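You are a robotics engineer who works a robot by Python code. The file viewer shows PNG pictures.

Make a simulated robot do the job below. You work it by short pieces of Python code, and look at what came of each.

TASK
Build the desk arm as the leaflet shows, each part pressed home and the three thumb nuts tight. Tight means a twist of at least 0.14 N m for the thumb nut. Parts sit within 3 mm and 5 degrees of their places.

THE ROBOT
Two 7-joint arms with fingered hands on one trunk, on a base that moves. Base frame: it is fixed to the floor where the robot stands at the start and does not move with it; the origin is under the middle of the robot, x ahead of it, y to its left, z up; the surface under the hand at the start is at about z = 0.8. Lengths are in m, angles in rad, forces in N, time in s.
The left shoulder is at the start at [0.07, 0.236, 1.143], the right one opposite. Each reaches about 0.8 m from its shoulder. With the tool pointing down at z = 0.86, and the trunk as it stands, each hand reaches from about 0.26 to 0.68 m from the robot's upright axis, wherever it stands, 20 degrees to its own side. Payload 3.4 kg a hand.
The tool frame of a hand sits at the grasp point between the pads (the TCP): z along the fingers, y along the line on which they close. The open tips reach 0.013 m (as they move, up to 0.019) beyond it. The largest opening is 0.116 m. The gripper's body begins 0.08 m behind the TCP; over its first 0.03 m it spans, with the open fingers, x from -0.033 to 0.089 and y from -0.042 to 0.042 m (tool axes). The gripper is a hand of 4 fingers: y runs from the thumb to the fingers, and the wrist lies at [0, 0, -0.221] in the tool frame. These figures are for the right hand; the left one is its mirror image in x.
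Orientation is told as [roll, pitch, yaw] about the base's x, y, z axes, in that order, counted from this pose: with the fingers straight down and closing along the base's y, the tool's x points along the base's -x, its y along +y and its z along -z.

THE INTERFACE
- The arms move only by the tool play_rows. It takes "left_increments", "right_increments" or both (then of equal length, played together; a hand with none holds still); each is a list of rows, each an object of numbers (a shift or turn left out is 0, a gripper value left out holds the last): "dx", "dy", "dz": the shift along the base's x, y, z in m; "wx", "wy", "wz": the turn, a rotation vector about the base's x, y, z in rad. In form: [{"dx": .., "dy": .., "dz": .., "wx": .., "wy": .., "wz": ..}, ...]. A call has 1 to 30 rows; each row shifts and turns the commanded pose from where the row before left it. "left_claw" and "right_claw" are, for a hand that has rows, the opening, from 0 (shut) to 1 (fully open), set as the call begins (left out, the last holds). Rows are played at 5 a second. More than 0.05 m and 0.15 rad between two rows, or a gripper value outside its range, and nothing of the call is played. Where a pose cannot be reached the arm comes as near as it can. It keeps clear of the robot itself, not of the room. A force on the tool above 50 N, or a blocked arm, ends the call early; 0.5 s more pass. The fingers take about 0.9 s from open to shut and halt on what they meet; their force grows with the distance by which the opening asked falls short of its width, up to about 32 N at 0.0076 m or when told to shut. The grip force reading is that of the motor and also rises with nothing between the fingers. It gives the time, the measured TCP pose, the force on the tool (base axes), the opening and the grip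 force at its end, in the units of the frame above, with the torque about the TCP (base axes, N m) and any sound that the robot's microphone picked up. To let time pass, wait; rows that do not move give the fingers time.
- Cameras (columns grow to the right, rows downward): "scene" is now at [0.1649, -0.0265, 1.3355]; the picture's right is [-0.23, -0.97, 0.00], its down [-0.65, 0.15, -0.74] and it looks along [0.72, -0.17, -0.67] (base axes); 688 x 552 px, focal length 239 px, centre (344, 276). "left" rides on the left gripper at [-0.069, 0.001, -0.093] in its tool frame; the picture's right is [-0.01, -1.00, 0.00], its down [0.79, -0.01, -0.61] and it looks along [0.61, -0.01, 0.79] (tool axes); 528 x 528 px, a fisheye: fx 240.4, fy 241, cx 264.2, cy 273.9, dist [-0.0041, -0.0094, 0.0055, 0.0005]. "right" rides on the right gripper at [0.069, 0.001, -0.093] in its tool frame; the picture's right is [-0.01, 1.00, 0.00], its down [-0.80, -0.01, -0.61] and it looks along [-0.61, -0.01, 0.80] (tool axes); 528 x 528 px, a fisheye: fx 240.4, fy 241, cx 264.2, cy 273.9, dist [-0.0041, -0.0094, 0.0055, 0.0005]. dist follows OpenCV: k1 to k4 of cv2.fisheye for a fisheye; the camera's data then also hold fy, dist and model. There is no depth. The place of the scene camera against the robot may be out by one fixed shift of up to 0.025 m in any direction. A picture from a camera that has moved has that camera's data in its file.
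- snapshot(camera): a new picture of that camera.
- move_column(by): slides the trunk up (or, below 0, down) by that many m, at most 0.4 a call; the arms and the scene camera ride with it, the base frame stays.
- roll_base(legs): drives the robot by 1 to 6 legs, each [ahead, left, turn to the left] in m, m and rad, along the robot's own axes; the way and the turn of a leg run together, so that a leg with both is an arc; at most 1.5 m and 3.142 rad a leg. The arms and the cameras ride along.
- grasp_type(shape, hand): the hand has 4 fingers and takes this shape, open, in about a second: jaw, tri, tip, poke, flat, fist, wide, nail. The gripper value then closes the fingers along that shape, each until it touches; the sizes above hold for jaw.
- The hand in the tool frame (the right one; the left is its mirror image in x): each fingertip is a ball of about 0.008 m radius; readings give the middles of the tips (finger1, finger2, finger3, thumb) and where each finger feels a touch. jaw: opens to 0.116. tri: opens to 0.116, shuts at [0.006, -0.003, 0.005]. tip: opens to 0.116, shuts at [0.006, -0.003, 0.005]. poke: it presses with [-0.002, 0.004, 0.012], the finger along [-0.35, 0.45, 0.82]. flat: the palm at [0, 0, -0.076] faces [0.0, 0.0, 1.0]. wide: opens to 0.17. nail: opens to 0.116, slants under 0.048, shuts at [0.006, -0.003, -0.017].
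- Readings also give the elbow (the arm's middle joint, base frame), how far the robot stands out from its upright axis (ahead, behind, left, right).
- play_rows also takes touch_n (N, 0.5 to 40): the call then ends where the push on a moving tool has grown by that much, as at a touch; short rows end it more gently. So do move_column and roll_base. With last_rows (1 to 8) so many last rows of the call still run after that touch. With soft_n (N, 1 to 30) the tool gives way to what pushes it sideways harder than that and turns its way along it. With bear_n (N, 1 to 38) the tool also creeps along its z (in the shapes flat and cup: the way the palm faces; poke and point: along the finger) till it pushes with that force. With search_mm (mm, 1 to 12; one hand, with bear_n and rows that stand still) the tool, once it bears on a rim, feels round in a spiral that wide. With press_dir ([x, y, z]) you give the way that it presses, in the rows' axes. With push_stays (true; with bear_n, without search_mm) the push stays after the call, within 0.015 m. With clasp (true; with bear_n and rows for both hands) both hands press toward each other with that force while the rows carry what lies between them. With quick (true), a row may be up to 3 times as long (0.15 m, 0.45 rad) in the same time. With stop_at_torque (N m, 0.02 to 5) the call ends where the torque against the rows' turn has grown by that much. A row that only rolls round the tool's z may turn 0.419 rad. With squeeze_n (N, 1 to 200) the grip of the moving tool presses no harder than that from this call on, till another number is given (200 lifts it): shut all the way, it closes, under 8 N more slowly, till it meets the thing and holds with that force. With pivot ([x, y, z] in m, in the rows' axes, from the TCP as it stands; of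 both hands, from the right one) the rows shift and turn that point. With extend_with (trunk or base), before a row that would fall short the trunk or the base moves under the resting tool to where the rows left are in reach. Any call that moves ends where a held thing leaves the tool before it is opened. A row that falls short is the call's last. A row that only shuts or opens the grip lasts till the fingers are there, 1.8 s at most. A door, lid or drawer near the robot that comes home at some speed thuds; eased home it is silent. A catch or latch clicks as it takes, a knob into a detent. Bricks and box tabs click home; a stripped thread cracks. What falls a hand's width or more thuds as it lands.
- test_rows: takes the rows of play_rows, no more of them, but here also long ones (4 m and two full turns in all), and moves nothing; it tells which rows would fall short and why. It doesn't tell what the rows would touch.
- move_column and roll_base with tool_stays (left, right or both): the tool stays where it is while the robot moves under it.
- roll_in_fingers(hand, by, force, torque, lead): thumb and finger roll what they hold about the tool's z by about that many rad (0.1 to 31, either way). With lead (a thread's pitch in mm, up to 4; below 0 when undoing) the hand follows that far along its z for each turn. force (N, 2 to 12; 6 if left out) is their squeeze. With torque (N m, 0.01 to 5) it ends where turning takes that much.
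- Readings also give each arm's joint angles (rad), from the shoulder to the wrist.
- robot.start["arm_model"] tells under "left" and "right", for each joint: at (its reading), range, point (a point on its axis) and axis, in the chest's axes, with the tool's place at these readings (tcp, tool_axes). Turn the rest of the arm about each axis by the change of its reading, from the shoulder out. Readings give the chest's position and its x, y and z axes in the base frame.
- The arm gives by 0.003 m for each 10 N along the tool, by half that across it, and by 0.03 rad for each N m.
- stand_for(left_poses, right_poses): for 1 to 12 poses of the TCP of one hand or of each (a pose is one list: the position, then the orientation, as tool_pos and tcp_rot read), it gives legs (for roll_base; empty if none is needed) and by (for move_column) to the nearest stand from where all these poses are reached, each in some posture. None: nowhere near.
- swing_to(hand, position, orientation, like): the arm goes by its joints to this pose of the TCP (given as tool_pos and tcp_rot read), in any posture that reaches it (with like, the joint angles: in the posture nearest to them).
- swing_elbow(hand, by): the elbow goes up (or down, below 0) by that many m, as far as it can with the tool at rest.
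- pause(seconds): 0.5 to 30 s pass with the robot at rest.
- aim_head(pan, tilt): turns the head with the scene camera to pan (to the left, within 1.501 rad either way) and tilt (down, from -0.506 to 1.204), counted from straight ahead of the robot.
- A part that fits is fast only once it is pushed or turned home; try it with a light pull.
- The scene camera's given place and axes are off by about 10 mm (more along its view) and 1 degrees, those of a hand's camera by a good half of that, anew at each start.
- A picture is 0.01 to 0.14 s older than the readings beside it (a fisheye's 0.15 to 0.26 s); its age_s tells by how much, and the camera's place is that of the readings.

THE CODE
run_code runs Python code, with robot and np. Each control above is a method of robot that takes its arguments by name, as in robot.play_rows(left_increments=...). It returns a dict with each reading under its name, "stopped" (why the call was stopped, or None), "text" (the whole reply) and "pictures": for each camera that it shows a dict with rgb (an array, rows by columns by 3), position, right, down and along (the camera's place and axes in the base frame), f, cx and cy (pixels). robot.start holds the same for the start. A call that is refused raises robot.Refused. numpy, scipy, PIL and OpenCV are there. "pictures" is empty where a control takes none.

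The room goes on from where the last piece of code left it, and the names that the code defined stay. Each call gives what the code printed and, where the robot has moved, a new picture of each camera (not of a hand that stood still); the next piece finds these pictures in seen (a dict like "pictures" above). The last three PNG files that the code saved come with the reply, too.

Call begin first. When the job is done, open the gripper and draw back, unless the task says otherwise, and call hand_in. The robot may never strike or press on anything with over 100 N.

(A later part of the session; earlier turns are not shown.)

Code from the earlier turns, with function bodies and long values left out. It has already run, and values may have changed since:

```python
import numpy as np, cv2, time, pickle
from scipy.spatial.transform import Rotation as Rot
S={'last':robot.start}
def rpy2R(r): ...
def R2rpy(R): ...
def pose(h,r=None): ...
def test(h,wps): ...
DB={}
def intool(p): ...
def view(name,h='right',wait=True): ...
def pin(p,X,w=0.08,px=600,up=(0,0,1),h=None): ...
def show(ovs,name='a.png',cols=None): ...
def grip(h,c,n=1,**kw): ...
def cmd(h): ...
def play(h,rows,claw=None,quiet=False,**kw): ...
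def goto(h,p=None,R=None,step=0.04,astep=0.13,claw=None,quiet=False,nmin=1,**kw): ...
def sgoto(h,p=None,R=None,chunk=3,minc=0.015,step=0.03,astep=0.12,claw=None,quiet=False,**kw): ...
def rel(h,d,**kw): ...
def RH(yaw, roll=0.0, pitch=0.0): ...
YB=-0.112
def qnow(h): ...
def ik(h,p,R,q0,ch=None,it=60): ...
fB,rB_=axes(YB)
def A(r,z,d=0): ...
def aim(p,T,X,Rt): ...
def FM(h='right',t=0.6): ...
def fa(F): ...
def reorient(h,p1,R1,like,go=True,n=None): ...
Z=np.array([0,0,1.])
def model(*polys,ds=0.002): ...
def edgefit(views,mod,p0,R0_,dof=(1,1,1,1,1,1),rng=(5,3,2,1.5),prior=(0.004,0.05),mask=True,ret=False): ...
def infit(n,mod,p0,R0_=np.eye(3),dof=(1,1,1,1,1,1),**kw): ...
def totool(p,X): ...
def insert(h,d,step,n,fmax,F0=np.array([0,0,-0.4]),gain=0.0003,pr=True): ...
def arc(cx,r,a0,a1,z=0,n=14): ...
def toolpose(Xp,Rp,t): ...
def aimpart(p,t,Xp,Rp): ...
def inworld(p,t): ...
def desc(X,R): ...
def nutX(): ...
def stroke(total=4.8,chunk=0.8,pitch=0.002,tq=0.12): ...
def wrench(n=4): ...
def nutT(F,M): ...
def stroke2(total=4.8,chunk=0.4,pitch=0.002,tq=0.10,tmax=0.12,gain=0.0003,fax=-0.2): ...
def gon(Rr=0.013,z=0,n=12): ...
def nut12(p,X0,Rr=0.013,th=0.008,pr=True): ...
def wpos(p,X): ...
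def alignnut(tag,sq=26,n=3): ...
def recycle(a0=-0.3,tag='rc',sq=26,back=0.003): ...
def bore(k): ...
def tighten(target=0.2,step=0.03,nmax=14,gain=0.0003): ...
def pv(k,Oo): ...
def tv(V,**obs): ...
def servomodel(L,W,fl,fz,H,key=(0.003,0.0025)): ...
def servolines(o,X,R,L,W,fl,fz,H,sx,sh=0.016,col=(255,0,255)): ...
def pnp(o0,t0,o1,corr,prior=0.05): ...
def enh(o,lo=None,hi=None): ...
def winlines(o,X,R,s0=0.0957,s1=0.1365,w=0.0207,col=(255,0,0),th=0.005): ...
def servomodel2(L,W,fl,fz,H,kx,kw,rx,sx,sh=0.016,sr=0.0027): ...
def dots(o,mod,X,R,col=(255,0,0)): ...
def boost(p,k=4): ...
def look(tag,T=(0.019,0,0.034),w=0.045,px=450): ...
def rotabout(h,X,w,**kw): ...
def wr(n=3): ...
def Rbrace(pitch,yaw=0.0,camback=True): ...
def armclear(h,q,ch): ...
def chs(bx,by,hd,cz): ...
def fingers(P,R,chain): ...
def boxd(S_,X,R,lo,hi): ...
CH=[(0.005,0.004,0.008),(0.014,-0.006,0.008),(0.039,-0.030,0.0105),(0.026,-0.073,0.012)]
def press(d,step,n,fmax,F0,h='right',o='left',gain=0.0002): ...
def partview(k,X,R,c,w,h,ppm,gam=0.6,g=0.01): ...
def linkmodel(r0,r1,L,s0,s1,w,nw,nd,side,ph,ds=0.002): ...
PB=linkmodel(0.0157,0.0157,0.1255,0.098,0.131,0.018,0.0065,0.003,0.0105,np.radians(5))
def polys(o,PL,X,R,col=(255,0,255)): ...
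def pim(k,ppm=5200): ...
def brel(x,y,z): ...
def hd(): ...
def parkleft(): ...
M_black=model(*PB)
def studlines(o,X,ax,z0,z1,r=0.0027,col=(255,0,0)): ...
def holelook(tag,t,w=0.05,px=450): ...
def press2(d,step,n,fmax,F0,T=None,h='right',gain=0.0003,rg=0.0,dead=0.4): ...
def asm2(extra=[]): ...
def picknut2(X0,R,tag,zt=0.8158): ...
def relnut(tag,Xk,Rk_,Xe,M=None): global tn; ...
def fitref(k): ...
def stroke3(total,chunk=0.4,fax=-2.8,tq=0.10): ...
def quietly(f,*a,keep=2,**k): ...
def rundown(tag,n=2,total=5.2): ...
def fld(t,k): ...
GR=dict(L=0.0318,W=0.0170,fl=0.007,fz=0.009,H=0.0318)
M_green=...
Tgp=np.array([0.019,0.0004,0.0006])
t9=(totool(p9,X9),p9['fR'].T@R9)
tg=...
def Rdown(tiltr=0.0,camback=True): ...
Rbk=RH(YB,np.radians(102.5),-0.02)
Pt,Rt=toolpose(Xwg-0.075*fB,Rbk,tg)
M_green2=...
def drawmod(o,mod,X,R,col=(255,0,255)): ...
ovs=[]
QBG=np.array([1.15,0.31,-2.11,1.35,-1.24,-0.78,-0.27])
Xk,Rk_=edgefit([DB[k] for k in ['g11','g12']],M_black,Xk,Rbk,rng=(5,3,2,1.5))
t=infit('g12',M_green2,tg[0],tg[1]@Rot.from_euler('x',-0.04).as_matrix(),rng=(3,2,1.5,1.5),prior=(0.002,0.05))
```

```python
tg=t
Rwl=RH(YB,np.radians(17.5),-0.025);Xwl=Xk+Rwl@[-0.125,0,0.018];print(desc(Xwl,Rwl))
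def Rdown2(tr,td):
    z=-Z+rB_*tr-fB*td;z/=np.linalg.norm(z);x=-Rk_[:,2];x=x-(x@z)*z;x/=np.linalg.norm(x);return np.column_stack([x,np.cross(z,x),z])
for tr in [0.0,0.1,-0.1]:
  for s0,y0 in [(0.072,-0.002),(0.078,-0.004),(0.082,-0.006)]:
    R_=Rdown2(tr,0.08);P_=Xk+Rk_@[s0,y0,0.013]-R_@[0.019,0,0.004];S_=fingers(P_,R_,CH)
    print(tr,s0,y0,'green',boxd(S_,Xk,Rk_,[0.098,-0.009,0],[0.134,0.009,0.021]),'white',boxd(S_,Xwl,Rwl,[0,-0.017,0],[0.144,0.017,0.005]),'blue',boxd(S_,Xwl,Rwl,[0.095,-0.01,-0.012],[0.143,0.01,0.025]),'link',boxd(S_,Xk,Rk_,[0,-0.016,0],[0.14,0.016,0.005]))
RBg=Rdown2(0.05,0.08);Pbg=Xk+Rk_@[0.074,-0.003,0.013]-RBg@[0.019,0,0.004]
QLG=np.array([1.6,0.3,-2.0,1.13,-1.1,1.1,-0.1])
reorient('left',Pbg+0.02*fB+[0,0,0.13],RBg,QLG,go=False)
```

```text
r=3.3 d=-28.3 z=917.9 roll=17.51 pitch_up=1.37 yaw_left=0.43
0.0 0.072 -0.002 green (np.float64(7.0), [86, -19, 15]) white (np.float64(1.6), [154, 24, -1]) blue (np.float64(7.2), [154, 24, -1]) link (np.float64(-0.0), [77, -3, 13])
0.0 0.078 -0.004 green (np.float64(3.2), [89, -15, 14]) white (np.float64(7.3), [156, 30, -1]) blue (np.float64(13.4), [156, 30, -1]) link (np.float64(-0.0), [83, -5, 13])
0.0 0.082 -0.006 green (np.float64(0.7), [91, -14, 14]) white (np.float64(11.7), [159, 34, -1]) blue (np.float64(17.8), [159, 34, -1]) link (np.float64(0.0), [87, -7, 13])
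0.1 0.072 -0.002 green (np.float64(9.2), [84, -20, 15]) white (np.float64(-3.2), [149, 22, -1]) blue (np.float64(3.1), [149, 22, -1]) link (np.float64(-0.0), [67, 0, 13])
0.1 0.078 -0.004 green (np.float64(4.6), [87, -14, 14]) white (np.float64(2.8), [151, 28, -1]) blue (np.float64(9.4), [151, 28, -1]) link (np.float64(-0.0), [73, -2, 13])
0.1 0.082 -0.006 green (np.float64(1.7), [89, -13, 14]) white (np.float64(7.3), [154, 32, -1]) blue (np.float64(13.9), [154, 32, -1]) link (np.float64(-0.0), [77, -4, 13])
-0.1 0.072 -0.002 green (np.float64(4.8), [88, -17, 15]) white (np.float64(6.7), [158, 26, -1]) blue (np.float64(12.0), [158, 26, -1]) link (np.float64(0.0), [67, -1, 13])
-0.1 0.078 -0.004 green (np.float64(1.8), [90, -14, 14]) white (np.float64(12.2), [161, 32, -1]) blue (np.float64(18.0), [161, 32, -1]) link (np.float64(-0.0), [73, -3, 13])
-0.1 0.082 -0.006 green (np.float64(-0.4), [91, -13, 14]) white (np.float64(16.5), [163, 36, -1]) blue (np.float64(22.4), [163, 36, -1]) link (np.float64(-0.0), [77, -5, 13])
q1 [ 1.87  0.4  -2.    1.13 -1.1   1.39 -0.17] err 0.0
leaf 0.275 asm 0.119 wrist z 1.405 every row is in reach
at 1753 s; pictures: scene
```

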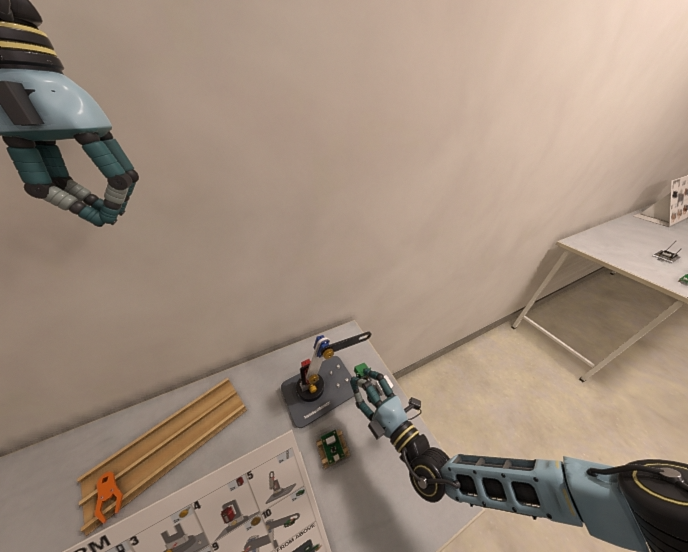

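```python
RBg=Rdown2(0.04,0.08);Pbg=Xk+Rk_@[0.076,-0.005,0.013]-RBg@[0.019,0,0.004]
reorient('left',Pbg+0.014*fB+[0,0,0.15],RBg,QLG)
sgoto('left',Pbg+0.014*fB+[0,0,0.04],RBg,minc=0.005,step=0.02,quiet=True)
sgoto('left',Pbg+0.014*fB,RBg,minc=0.005,step=0.006,touch_n=2.5)
p=view('g14')
FL0=FM('left',1.0);print(FL0)
show([pin(p,Pbg,0.2,800)])
```

```text
q1 [ 1.9   0.38 -1.98  1.11 -1.08  1.43 -0.16] err 0.0001
leaf 0.282 asm 0.137 wrist z 1.427 every row is in reach
t=1762.9 left p=[0.6759, -0.1528, 1.1794] rpy=[-0.035, 0.079, -0.03] F=[-0.9, 0.2, 0.1] M=[0.02, -0.05, 0.01] w=0.0 g=19.9 stop=None right_touch: [[0.0182, 0.0081, 0.0038], -, -, [0.0182, -0.0098, 0.0042]] | left zturn: [2.793, -3.316]
[ 1.97   0.363 -2.098  1.141 -0.986  1.384 -0.176]
t=1768.6 left p=[0.6733, -0.1532, 1.0278] rpy=[-0.034, 0.077, -0.032] F=[0.5, 0.5, 0.3] M=[-0.02, 0.0, 0.0] w=0.0 g=20.6 stop=None right_touch: [[0.0187, 0.0078, 0.0034], -, -, [0.0182, -0.0097, 0.0044]] | left zturn: [2.793, -3.316] {'up': 0.217, 'fore': 0.243, 'hand': 0.223, 'cam': 0.303, 'wz': 0.392, 'aF': 0.153, 'aH': 0.059, 'aC': 0.108}
[-0.16 -0.18  0.06]
at 1770 s; pictures: scene, left, a.png
```

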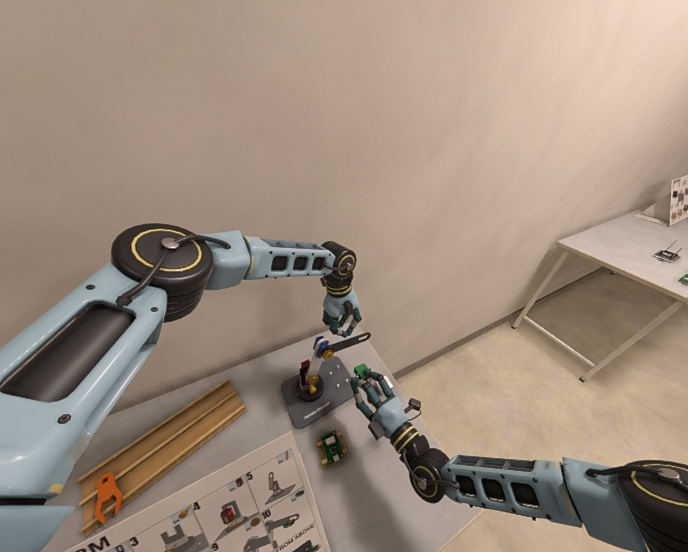

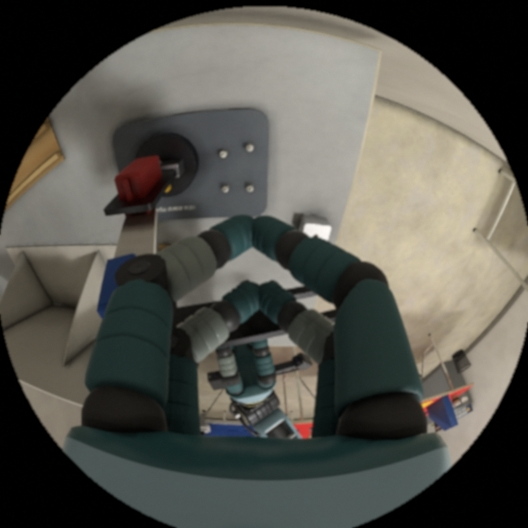

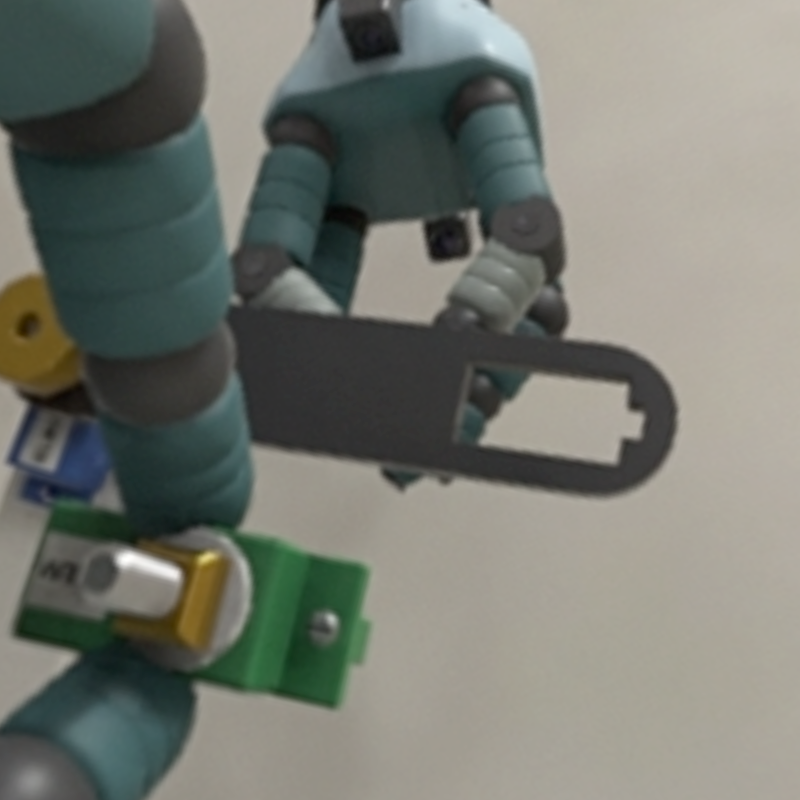

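```python
r=insert('left',-fB,0.0015,14,0.9,F0=FL0);print(r.get('left_touch'))
p=view('g15')
M_blkw=(M_black[0][M_black[0][:,0]>0.055],M_black[1][M_black[0][:,0]>0.055])
Xk,Rk_=edgefit([p],M_blkw,Xk,Rk_,(1,1,1,0,0,1),rng=(3,2,1.5));print(desc(Xk,Rk_))
tg=infit('g15',M_green2,*tg,rng=(2,1.5,1.5),prior=(0.002,0.05))
HG=0.0305;Xwg=Xk+Rk_@[0.1148,0,0]
tgu=(tg[0],tg[1]@Rot.from_euler('y',-0.015).as_matrix())
Pt,Rt=toolpose(Xwg-(HG+0.02)*Rk_[:,2],Rk_,tgu)
sgoto('right',Pt-0.02*fB,Rt,quiet=True,step=0.015)
sgoto('right',Pt,Rt,quiet=True,step=0.008,touch_n=2)
p=view('g16');tg=infit('g16',M_green2,*tg,rng=(2,1.5,1.5),prior=(0.002,0.05))
C=Xwg+0.01*Rk_[:,0]
show([polys(pin(p,C,0.08,700,up=Rk_[:,0]),PB,Xk,Rk_),pin(p,C,0.08,700,up=Rk_[:,0])])
```

```text
0 [ 0.1152 -0.0017  1.0286] [-0.2 -0.   0.1] [-0.02, 0.0, 0.02]  
1 [ 0.1143 -0.0032  1.0288] [ 0.1 -0.1  0.1] [0.02, -0.01, -0.03]  
2 [ 0.1149 -0.0066  1.0301] [-0.8  0.4 -0. ] [-0.02, -0.02, -0.03]  
3 [ 0.1147 -0.0067  1.0285] [ 0.  0. -0.] [-0.01, -0.05, -0.03]  
4 [ 0.1148 -0.0088  1.0298] [-0.3 -0.  -0.3] [-0.01, -0.01, 0.0]  
5 [ 0.1149 -0.0106  1.0293] [-0.2  0.2 -0.1] [0.01, 0.01, -0.02]  
6 [ 0.1144 -0.0108  1.0292] [-0.4  0.1  0.4] [0.03, 0.0, -0.02]  
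7 [ 0.1144 -0.0122  1.0284] [-0.1  0.1 -0. ] [-0.02, -0.01, 0.0]  
8 [ 0.114  -0.0147  1.0281] [-0.1 -0.  -0.1] [0.01, -0.05, 0.01]  
9 [ 0.1136 -0.0159  1.0279] [-0.4 -0.  -0. ] [0.01, -0.02, -0.04]  
10 [ 0.1139 -0.0157  1.029 ] [-0.1  0.8 -0.4] [0.02, 0.0, 0.03]  
11 [ 0.1143 -0.0179  1.028 ] [-0.2  1.8 -0.1] [0.0, -0.01, 0.01]  
None
fit dx [-0.59  1.24 -2.87] mm rot [ 0.    0.   -0.39] deg n 135 / 150 med px 0.23
r=40.0 d=-52.1 z=1035.4 roll=102.23 pitch_up=-1.02 yaw_left=2.19
fit dx [ 0.33  0.06 -0.05] mm rot [0.78 1.21 1.69] deg n 210 / 210 med px 0.26
  in tool [19.1 -0.4 -0.6] [1.48 4.79 1.24]
fit dx [ 0.51 -0.05 -0.73] mm rot [0.27 1.67 0.38] deg n 191 / 210 med px 0.28
  in tool [19.5 -0.4 -1.4] [1.75 6.46 1.62]
at 1787 s; pictures: scene, right, left, a.png
```

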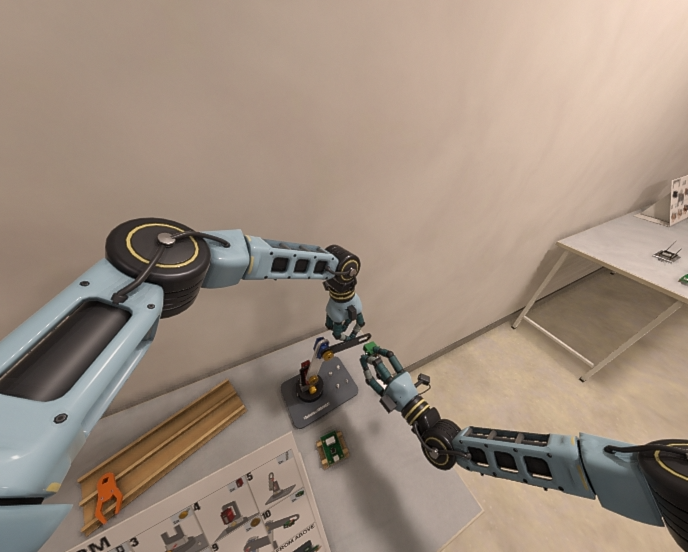

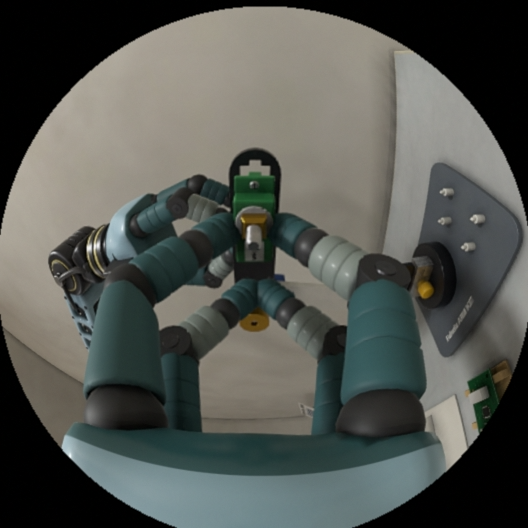

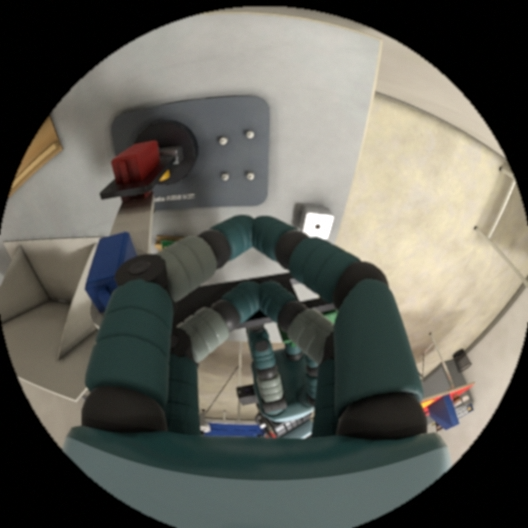

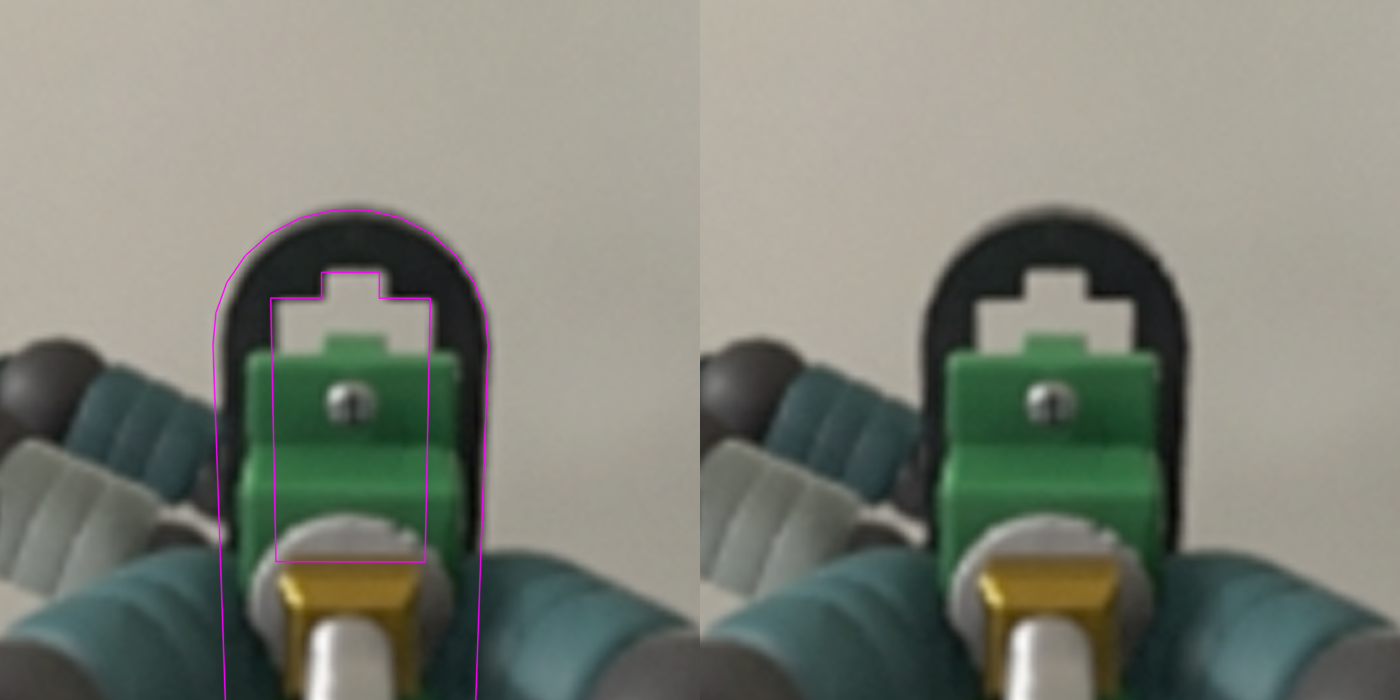

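```python
mk=model([[0.0182,-0.0028,0.026],[0.0189,-0.0028,0.026],[0.0189,0.0028,0.026],[0.0182,0.0028,0.026]],[[0.0225,-0.008,0.0105],[0.0225,-0.004,0.0105]],[[0.0225,0.004,0.0105],[0.0225,0.008,0.0105]],[[0.0101,-0.0045,-0.001],[0.0101,0.0045,-0.001]],ds=0.0003)
k_=~((M_green2[0][:,0]>0.0224)&(np.abs(M_green2[0][:,1])<0.0082))
M_green3=(np.vstack([M_green2[0][k_],mk[0]]),np.vstack([M_green2[1][k_],mk[1]]))
tinit=(np.array([0.019,0,-0.0003]),Rot.from_rotvec([0.01,0.07,0]).as_matrix())
def gfit(k): return quietly(infit,k,M_green3,*tinit,rng=(2,1.5,1.2,1.2),prior=(0.001,0.08),keep=1)
TG={k:gfit(k) for k in ['g9','g10','g13','g11','g12','g15','g16']}
show([drawmod(pin(intool(DB[k]),Tgp,0.06,600,up=(1,0,0)),M_green3,*TG[k]) for k in ['g9','g12','g16']])
```

```text
in tool [18.8 -0.2  1.6] [-0.07  3.85  0.12]
  in tool [19.   0.8 -0.1] [ 2.89  3.41 -0.41]
  in tool [18.2 -0.3  0.7] [ 0.66  4.27 -0.17]
  in tool [18.5 -0.4 -0.1] [ 0.51  3.64 -0.63]
  in tool [18.7 -0.4 -0.2] [ 0.63  3.65 -0.54]
  in tool [18.9 -0.4 -0.1] [1.17 4.63 1.22]
  in tool [19.   0.1 -0. ] [ 0.15  4.89 -0.88]
at 1787 s; pictures: a.png
```

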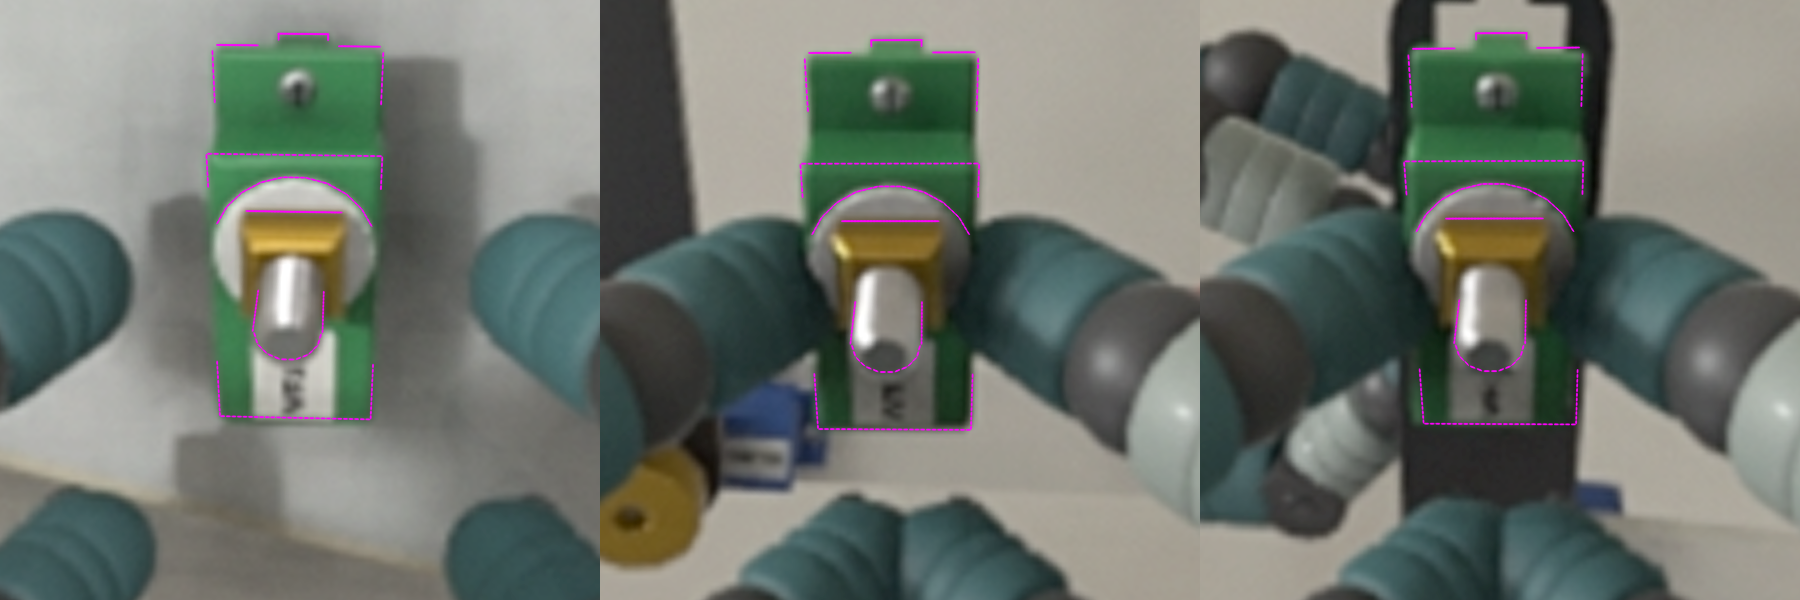

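```python
tg=(np.array([0.019,0.0001,-0.0002]),Rot.from_rotvec(np.radians([0.3,3.8,-0.7])).as_matrix())
M_bend=model(arc(0.1255,0.0157,-np.pi/2,np.pi/2),[[0.129,-0.009,0],[0.131,-0.009,0],[0.131,-0.00325,0],[0.134,-0.00325,0],[0.134,0.00325,0],[0.131,0.00325,0],[0.131,0.009,0],[0.129,0.009,0]],ds=0.0007)
def galign(k,gap):
    p=DB[k];X2,_=edgefit([p],M_bend,Xk,Rk_,(1,1,0,0,0,0),rng=(2,1.5,1.5));Xw_=X2+Rk_@[0.1147,0,0]
    Xs,Rs_=inworld(p,tg);print('tail in window frame',np.round(Rk_.T@(Xs+Rs_@[0,0,HG]-Xw_)*1000,2),np.round(np.degrees(Rot.from_matrix(Rk_.T@Rs_).as_rotvec()),2))
    return aimpart(p,tg,Xw_-(HG+gap)*Rk_[:,2],Rk_)
P1,R1=galign('g16',0.005)
goto('right',P1,R1,step=0.004,touch_n=1.5,quiet=True)
p=view('g17');gfit('g17');P1,R1=galign('g17',0.004)
show([pin(p,Xk+Rk_@[0.131,0,0],0.05,700,up=Rk_[:,0])])
```

```text
fit dx [-0.28  0.57  0.  ] mm rot [0. 0. 0.] deg n 104 / 104 med px 0.29
tail in window frame [  0.71   0.82 -20.5 ] [-1.11 -0.03 -2.05]
  in tool [18.4 -0.6  0.1] [1.77 3.95 0.08]
fit dx [-0.44  1.46  0.  ] mm rot [0. 0. 0.] deg n 104 / 104 med px 0.3
tail in window frame [ 0.46  0.02 -4.4 ] [-0.16 -0.16 -0.15]
at 1788 s; pictures: scene, right, a.png
```

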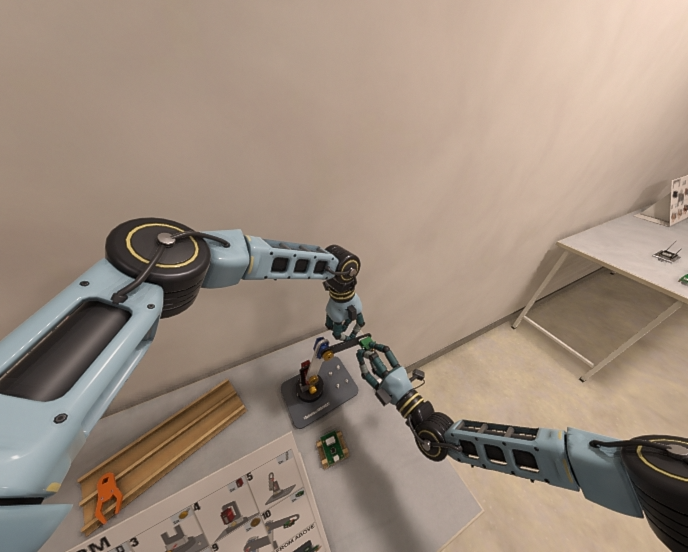

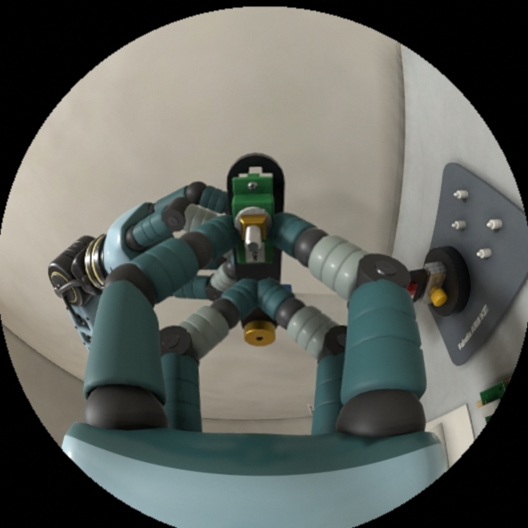

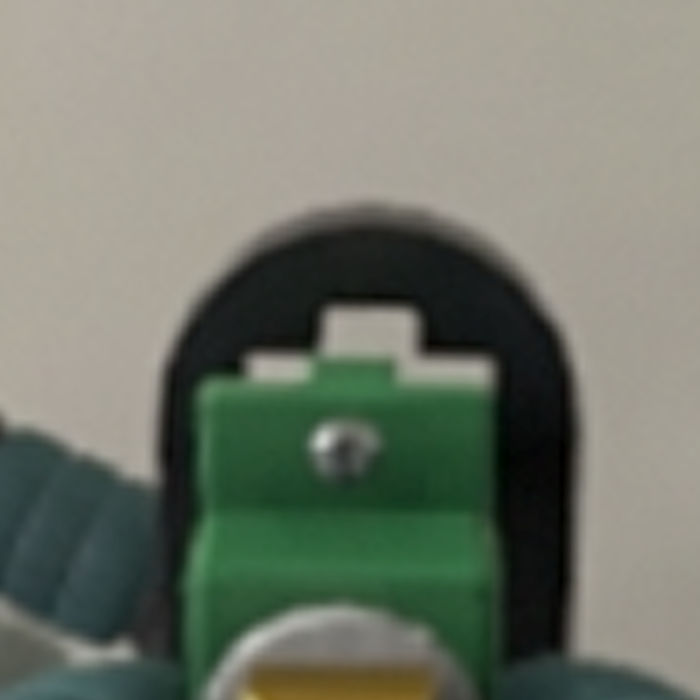

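```python
rel('right',0.0012*Rk_[:,1],quiet=True)
def glook(tag):
    p=view(tag);return pin(intool(p),np.array([0.034,0,0.02]),0.045,450,up=(1,0,0))
ims=[glook('g18')];gfit('g18')
F0=FM(t=1.0);print(F0)
axg=Rk_[:,2]
for k in range(3):
    r=press2(axg,0.0012,4,2.0,F0);ims.append(glook('g19'));gfit('g19')
    if -(np.array(r['right_mean force'])-F0)@axg>2.0: break
show(ims)
```

```text
in tool [18.4 -0.5  0.2] [ 1.37  3.92 -0.29]
[ 0.07  0.06 -0.13]
0 [ 0.1343 -0.0852  1.0127] [-0.2 -0.3 -0.2] M [ 0.01 -0.02 -0.01] 
1 [ 0.1322 -0.0835  1.0115] [ 0.1  0.  -0.1] M [-0.    0.01 -0.03] 
2 [ 0.1339 -0.0826  1.0116] [ 0.8 -0.8 -0.4] M [-0.02  0.01 -0.01] 
3 [ 0.1338 -0.0826  1.0116] [ 0.8 -1.2 -0.1] M [-0.01  0.01 -0.05] 
  in tool [18.8 -0.4 -0.7] [ 1.67  4.09 -0.59]
0 [ 0.1332 -0.0819  1.0114] [ 1.3 -2.   0.4] M [ 0.05  0.   -0.03] 
1 [ 0.1347 -0.079   1.0128] [ 0.3 -1.   0.4] M [ 0.01 -0.02  0.02] 
2 [ 0.1335 -0.077   1.0126] [ 0.2 -1.   0.9] M [-0.01 -0.08 -0.03] 
3 [ 0.1329 -0.077   1.0127] [ 0.2 -0.5  0.8] M [ 0.03 -0.03 -0.01] 
  in tool [19.1 -0.4 -0.4] [1.6  5.3  0.85]
0 [ 0.1334 -0.0747  1.0133] [ 0.2 -0.6  1.1] M [ 0.02 -0.05  0.01] 
1 [ 0.1337 -0.0743  1.0135] [ 0.2 -0.2  0.7] M [-0.    0.01  0.03] 
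2 [ 0.1329 -0.073   1.0134] [ 0.3 -0.5  0.6] M [ 0.01 -0.02 -0.03] 
3 [ 0.1338 -0.072   1.0122] [ 0.2 -0.5  0.4] M [ 0.   -0.03 -0.04] 
  in tool [19.2 -0.4 -0.7] [2.01 6.83 1.01]
at 1803 s; pictures: scene, right, a.png
```

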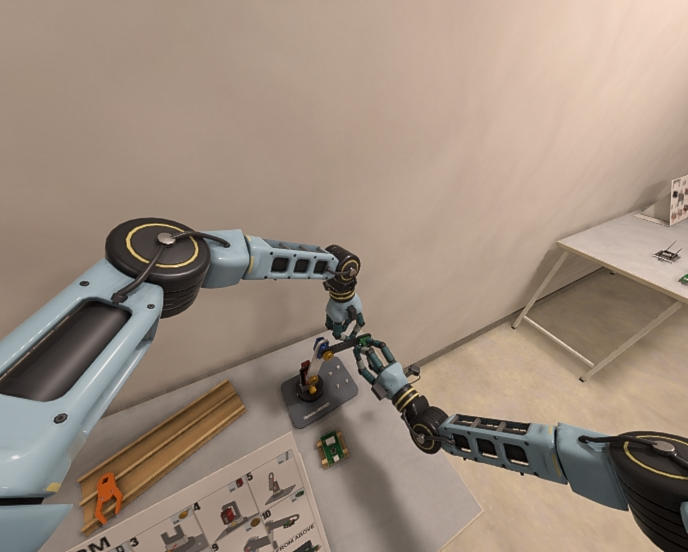

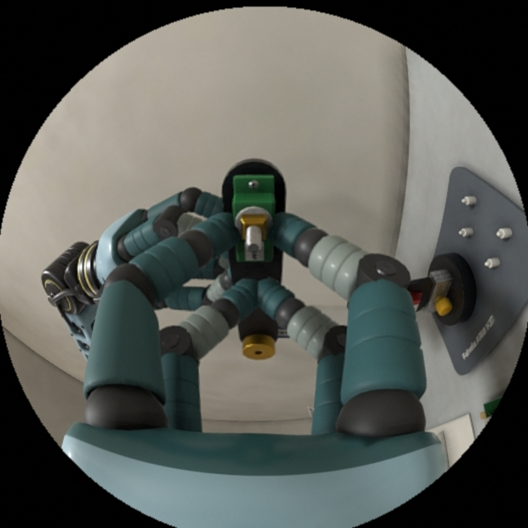

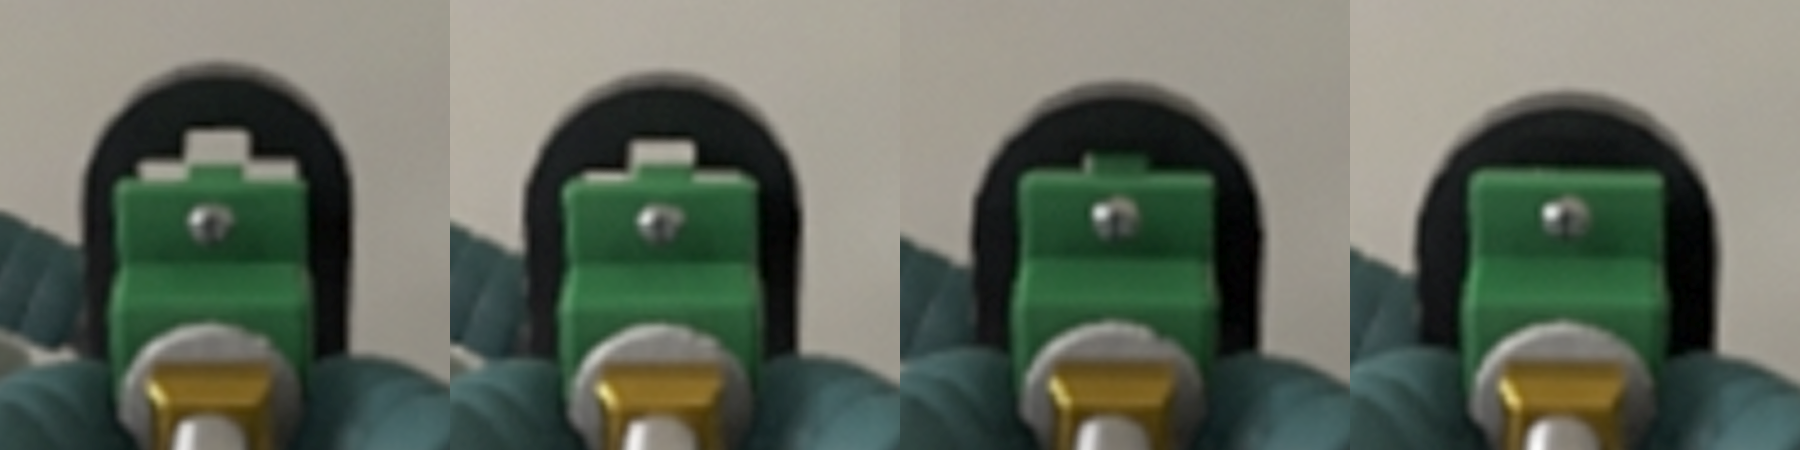

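```python
r=press2(axg,0.0012,12,2.5,F0);ims=[glook('g20')]
print(r.get('right_touch'))
r=press(axg,0.001,14,10,F0,gain=0.0003);ims.append(glook('g21'))
print(r.get('right_touch'),r.get('left_touch'));show(ims)
```

```text
0 [ 0.134  -0.0714  1.0128] [ 0.7 -0.4  0.8] M [ 0.04 -0.01 -0.02] 
1 [ 0.1337 -0.0697  1.0121] [ 1.2 -0.8  0.8] M [0.   0.   0.01] 
2 [ 0.1344 -0.0683  1.0129] [ 1.1 -0.7  0.8] M [ 0.    0.   -0.02] 
3 [ 0.1351 -0.0675  1.0137] [ 0.9 -0.6  0.3] M [ 0.01 -0.02 -0.03] 
4 [ 0.1344 -0.0658  1.0128] [ 0.3 -0.3  0.1] M [ 0.01 -0.02 -0.02] 
5 [ 0.1346 -0.0655  1.0129] [ 0.1 -0.5  0.2] M [-0.    0.04  0.01] 
6 [ 0.1334 -0.0636  1.0141] [ 0.8 -2.   0.3] M [-0.02  0.05 -0.06] 
7 [ 0.1348 -0.0623  1.0126] [ 0.4 -4.2  0.3] M [-0.07  0.02 -0.09] 
[[0.0184, 0.0082, 0.0052], None, None, [0.018, -0.0099, 0.0042]]
0 [ 0.1353 -0.0633  1.0134] [-0.1 -5.9  1. ] | [ 0.1142 -0.0171  1.028 ] [ 1.   5.5 -0.4] 
1 [ 0.1357 -0.062   1.0122] [ 0.8 -7.5  1.2] | [ 0.1136 -0.0174  1.0286] [0.3 6.7 0.1] 
2 [ 0.1355 -0.0616  1.0125] [ 0.8 -8.3  0.5] | [ 0.1136 -0.0171  1.0288] [0.6 8.  0.2] 
3 [ 0.1344 -0.0605  1.013 ] [ 0.3 -9.6  0.8] | [ 0.114  -0.0162  1.0287] [0.5 9.  0.4] 
4 [ 0.1345 -0.0601  1.013 ] [  0.  -10.6   0.5] | [ 0.114  -0.0159  1.0287] [ 0.5 10.   0.1] 
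[[0.0195, 0.0091, 0.0053], None, None, [0.0193, -0.01, 0.0052]] [None, [0.0257, 0.0165, -0.0104], None, None]
at 1817 s; pictures: scene, right, a.png
```

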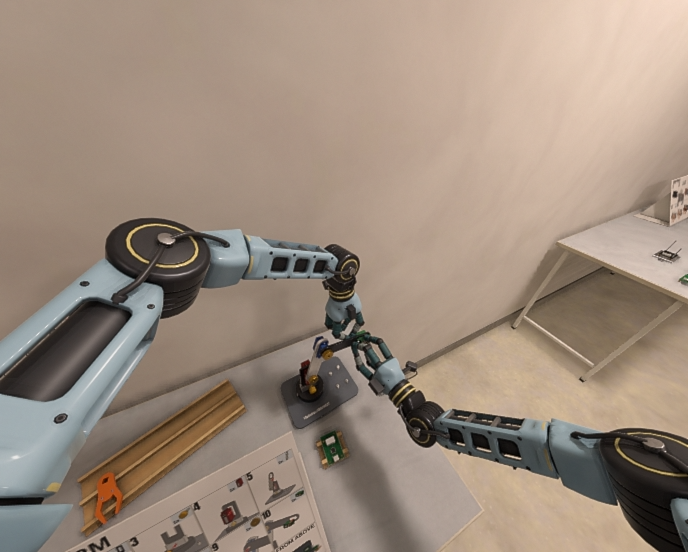

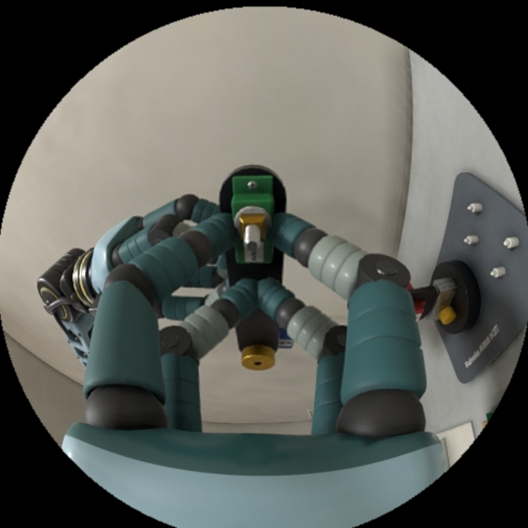

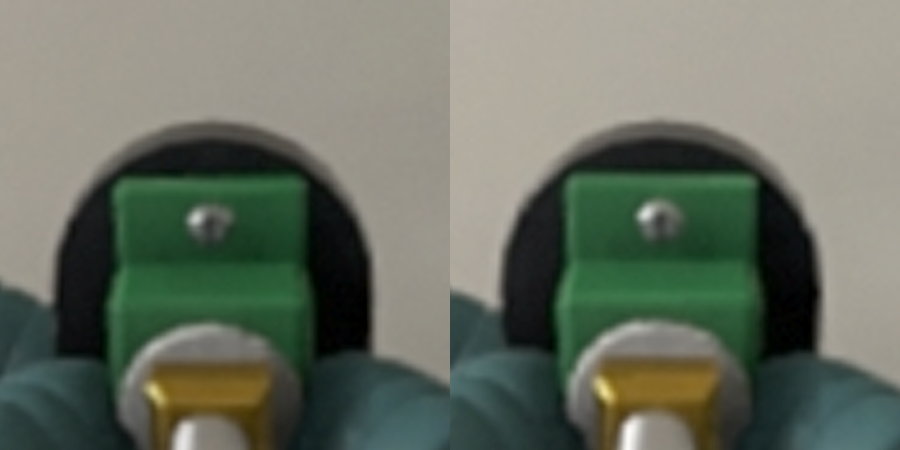

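```python
for i in range(8):
    r=play('right',[dict(zip(['dx','dy','dz'],map(float,-axg*0.001)))]+[{}]*3,quiet=True);F=np.array(r['right_mean force'])-F0
    if F@axg>-2.5: break
print(fa(F))
Xg0,Rg1=inworld(view('g22'),tg)
r=grip('right',0.32,n=4)
rel('right',-0.035*axg,step=0.004,quiet=True)
p=view('g23')
tS=infit('g23',M_green,totool(p,Xg0-0.001*axg),p['fR'].T@Rk_,dof=(1,1,0,0,0,1),rng=(4,3,2,1.5));XG,RG=inworld(p,tS);print(desc(XG,RG),desc(Xg0,Rg1))
grip('right',0.0,n=6,squeeze_n=26,quiet=True)
ft=np.array(S['last']['right_fingertips']);Tp2=np.array([0.019,(ft[0,1]+ft[3,1])/2,0.012]);print(ft,Tp2)
P1,R1=aim(p,Tp2,XG+RG@[-0.008,0,-0.010],RG@Rot.from_euler('y',-0.03).as_matrix())
goto('right',P1,R1,step=0.004,touch_n=2,quiet=True)
view('g24')
show([servolines(pin(p,XG,0.07,600,up=Rk_[:,0]),XG,RG,**GR,sx=0.0056),look('g24',(0.025,0,0.02),0.07,600)])
```

```text
[ 0.1 -1.9 -0.9]
t=1826.5 right p=[0.611, -0.1688, 1.0138] rpy=[-1.621, -0.22, 1.625] F=[-0.1, 0.4, -1.0] M=[-0.01, -0.01, 0.01] w=0.0378 g=0.1 stop=None left_mean force: [1.85, -0.12, 0.18] | left_touch: [-, [0.0271, 0.017, -0.01], -, -] | right_mean force: [-0.53, -0.04, -0.23] | right zturn: [3.142, -2.793]
fit dx [0.74 0.77 0.  ] mm rot [0.   0.   0.03] deg n 123 / 129 med px 0.23
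  in tool [21.9 -0.2 34.9] [ 0.45  3.92 -0.53]
r=153.3 d=-63.5 z=1009.8 roll=102.26 pitch_up=-1.02 yaw_left=2.19 r=152.7 d=-62.5 z=1010.7 roll=102.09 pitch_up=-1.18 yaw_left=1.99
[[ 0.0187  0.0059  0.0045]
 [-0.0192  0.0056  0.004 ]
 [-0.0189 -0.0055  0.0041]
 [ 0.0193 -0.0038  0.0034]] [0.019 0.001 0.012]
at 1834 s; pictures: scene, right, a.png
```

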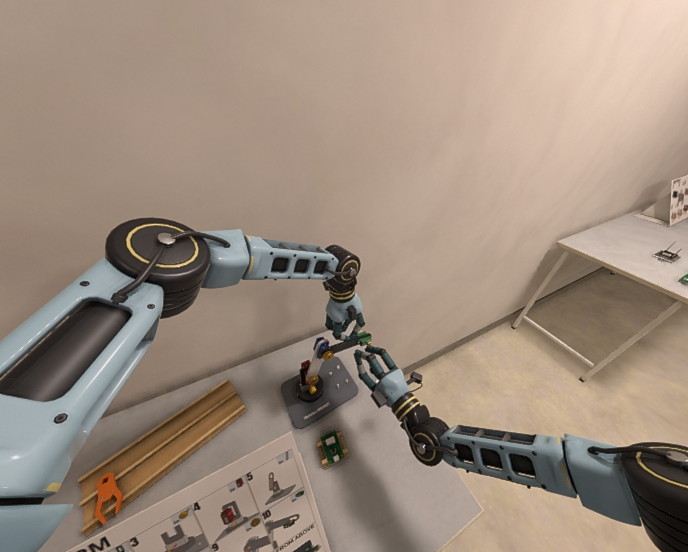

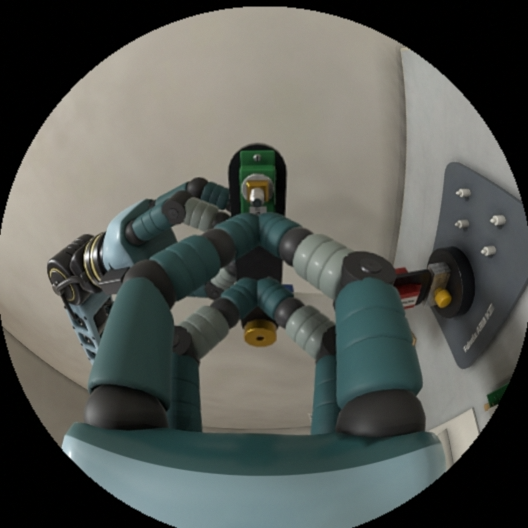

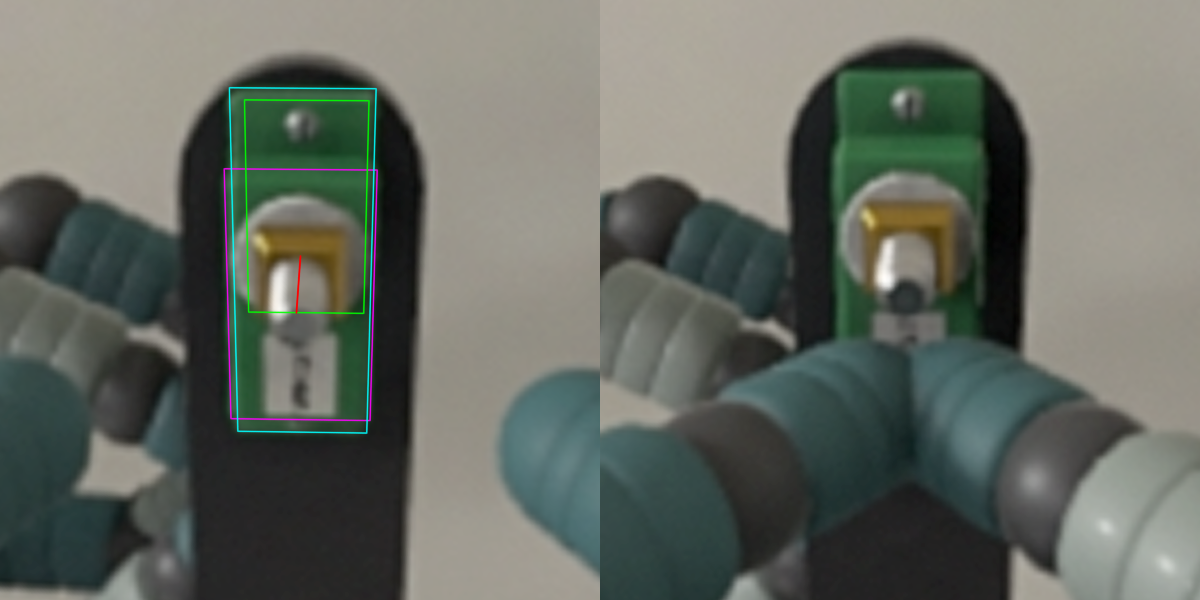

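```python
F0=FM(t=1.0)
r=rel('right',0.007*axg,step=0.002,touch_n=1.5,quiet=True)
r=press(axg,0.001,18,13,F0,gain=0.0003)
print(r.get('left_touch'),r.get('right_touch'));show([look('g25',(0.025,0,0.02),0.07,600)])
```

```text
0 [ 0.1277 -0.0771  1.0167] [0.4 0.1 0.2] | [ 0.1143 -0.0182  1.0294] [-0.   1.7  0.3] 
1 [ 0.1267 -0.0766  1.0169] [ 0.4 -0.   0. ] | [ 0.1143 -0.0182  1.0294] [ 0.4  1.4 -0.1] 
2 [ 0.1276 -0.0759  1.015 ] [-0.1 -1.5 -0.4] | [ 0.1143 -0.0179  1.0295] [ 0.2  2.4 -0. ] 
3 [ 0.1274 -0.0748  1.0161] [ 0.2 -2.7  0.2] | [ 0.1144 -0.0177  1.0295] [0.5 3.4 0.2] 
4 [ 0.1275 -0.0744  1.0161] [ 0.1 -3.6  0.1] | [ 0.1136 -0.0173  1.0288] [0.2 4.4 0.3] 
5 [ 0.1273 -0.0743  1.0163] [-0.2 -4.3  0.3] | [ 0.1136 -0.0172  1.0288] [ 0.8  4.2 -0.3] 
6 [ 0.1265 -0.0744  1.0164] [ 0.4 -6.3  0.6] | [ 0.1136 -0.0168  1.0289] [ 0.5  5.8 -0.1] 
7 [ 0.1265 -0.074   1.0164] [ 1.  -7.2  1. ] | [ 0.1125 -0.017   1.0299] [0.7 6.9 0. ] 
>>> t 1844.6 heard: snap
8 [ 0.1272 -0.073   1.0149] [-0.2 -9.2  1. ] | [ 0.1126 -0.0165  1.03  ] [ 1.1  8.7 -0.4] 
[None, [0.0265, 0.0171, -0.0102], None, None] None
at 1845 s; pictures: scene, right, a.png
```

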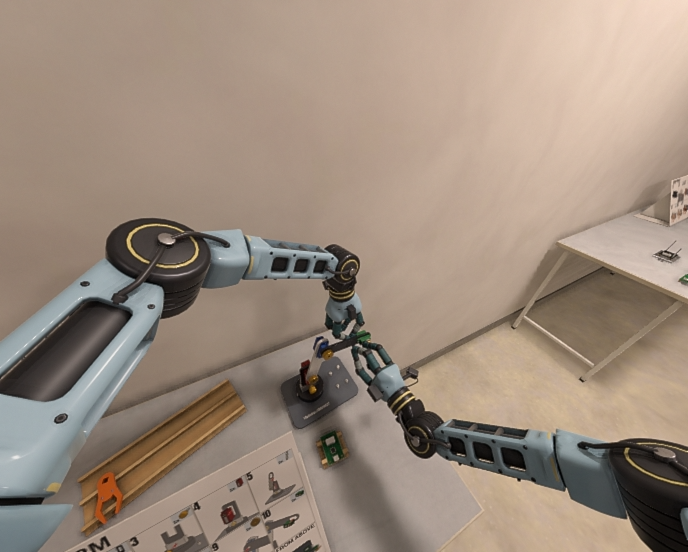

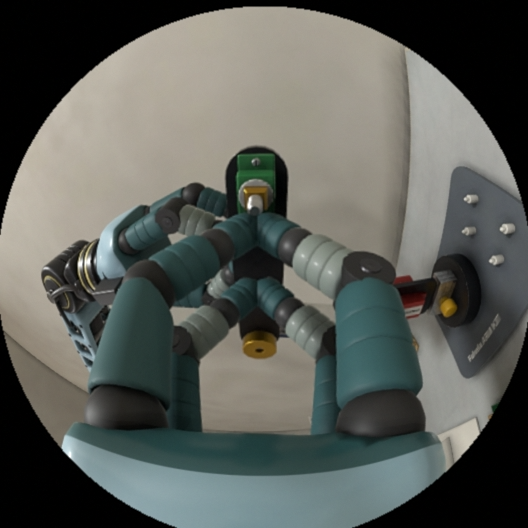

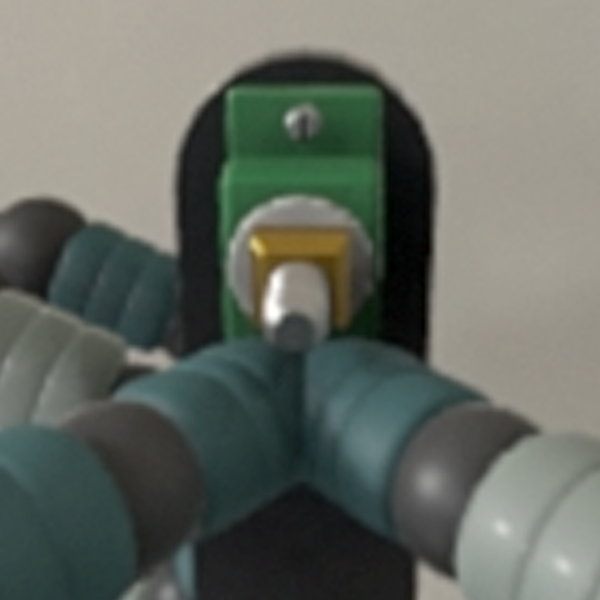

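```python
r=press(axg,0.0007,1,13,F0)
rel('right',-0.012*axg,step=0.002,quiet=True);rel('right',-0.04*axg,step=0.01,quiet=True)
sgoto('left',cmd('left')[0]+0.012*fB,None,minc=0.005,step=0.004,quiet=True)
sgoto('left',cmd('left')[0]+[0,0,0.13],None,minc=0.005,step=0.02,quiet=True)
grip('right',0.5,n=3,quiet=True);view('g26')
ASM=asm2([Xk+Rk_@[s,0,z] for s in (0.1,0.12,0.135) for z in (-0.028,-0.012,0.02)]+[Xk-0.013*fB])
sgoto('right',A(0.16,1.10,-0.10),RH(YB,0.3,0.5),quiet=True,claw=0.6);view('g27')
RLp=Rdown(0.0,True);PLp=A(-0.064,0.823,0.063)
print(test('left',[(PLp+[0,0,0.3],RLp),(PLp,RLp)]))
q,e=ik('left',PLp,RLp,qnow('left'));print(np.round(q,2),e,armclear('left',q,None))
show([pin(DB[k],Xwg,0.08,600) for k in ['g26','g27']])
```

```text
0 [ 0.1272 -0.0726  1.0148] [ -0.1 -10.2   1.6] | [ 0.1152 -0.0169  1.0299] [ 1.2  9.4 -0.1] 
every row is in reach
left fingertips at the last pose, as now bent (base frame): [[0.764, 0.03, 0.819], [0.726, 0.03, 0.821], [0.726, 0.02, 0.821], [0.764, 0.021, 0.821]]
[ 1.35  0.56 -2.37  1.07 -1.23  0.69 -0.37] 4.736977752816127e-06 (np.float64(0.163), np.float64(0.161), np.float64(0.197), array([0.65, 0.2 , 1.27]))
at 1862 s; pictures: scene, right, left, a.png
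```

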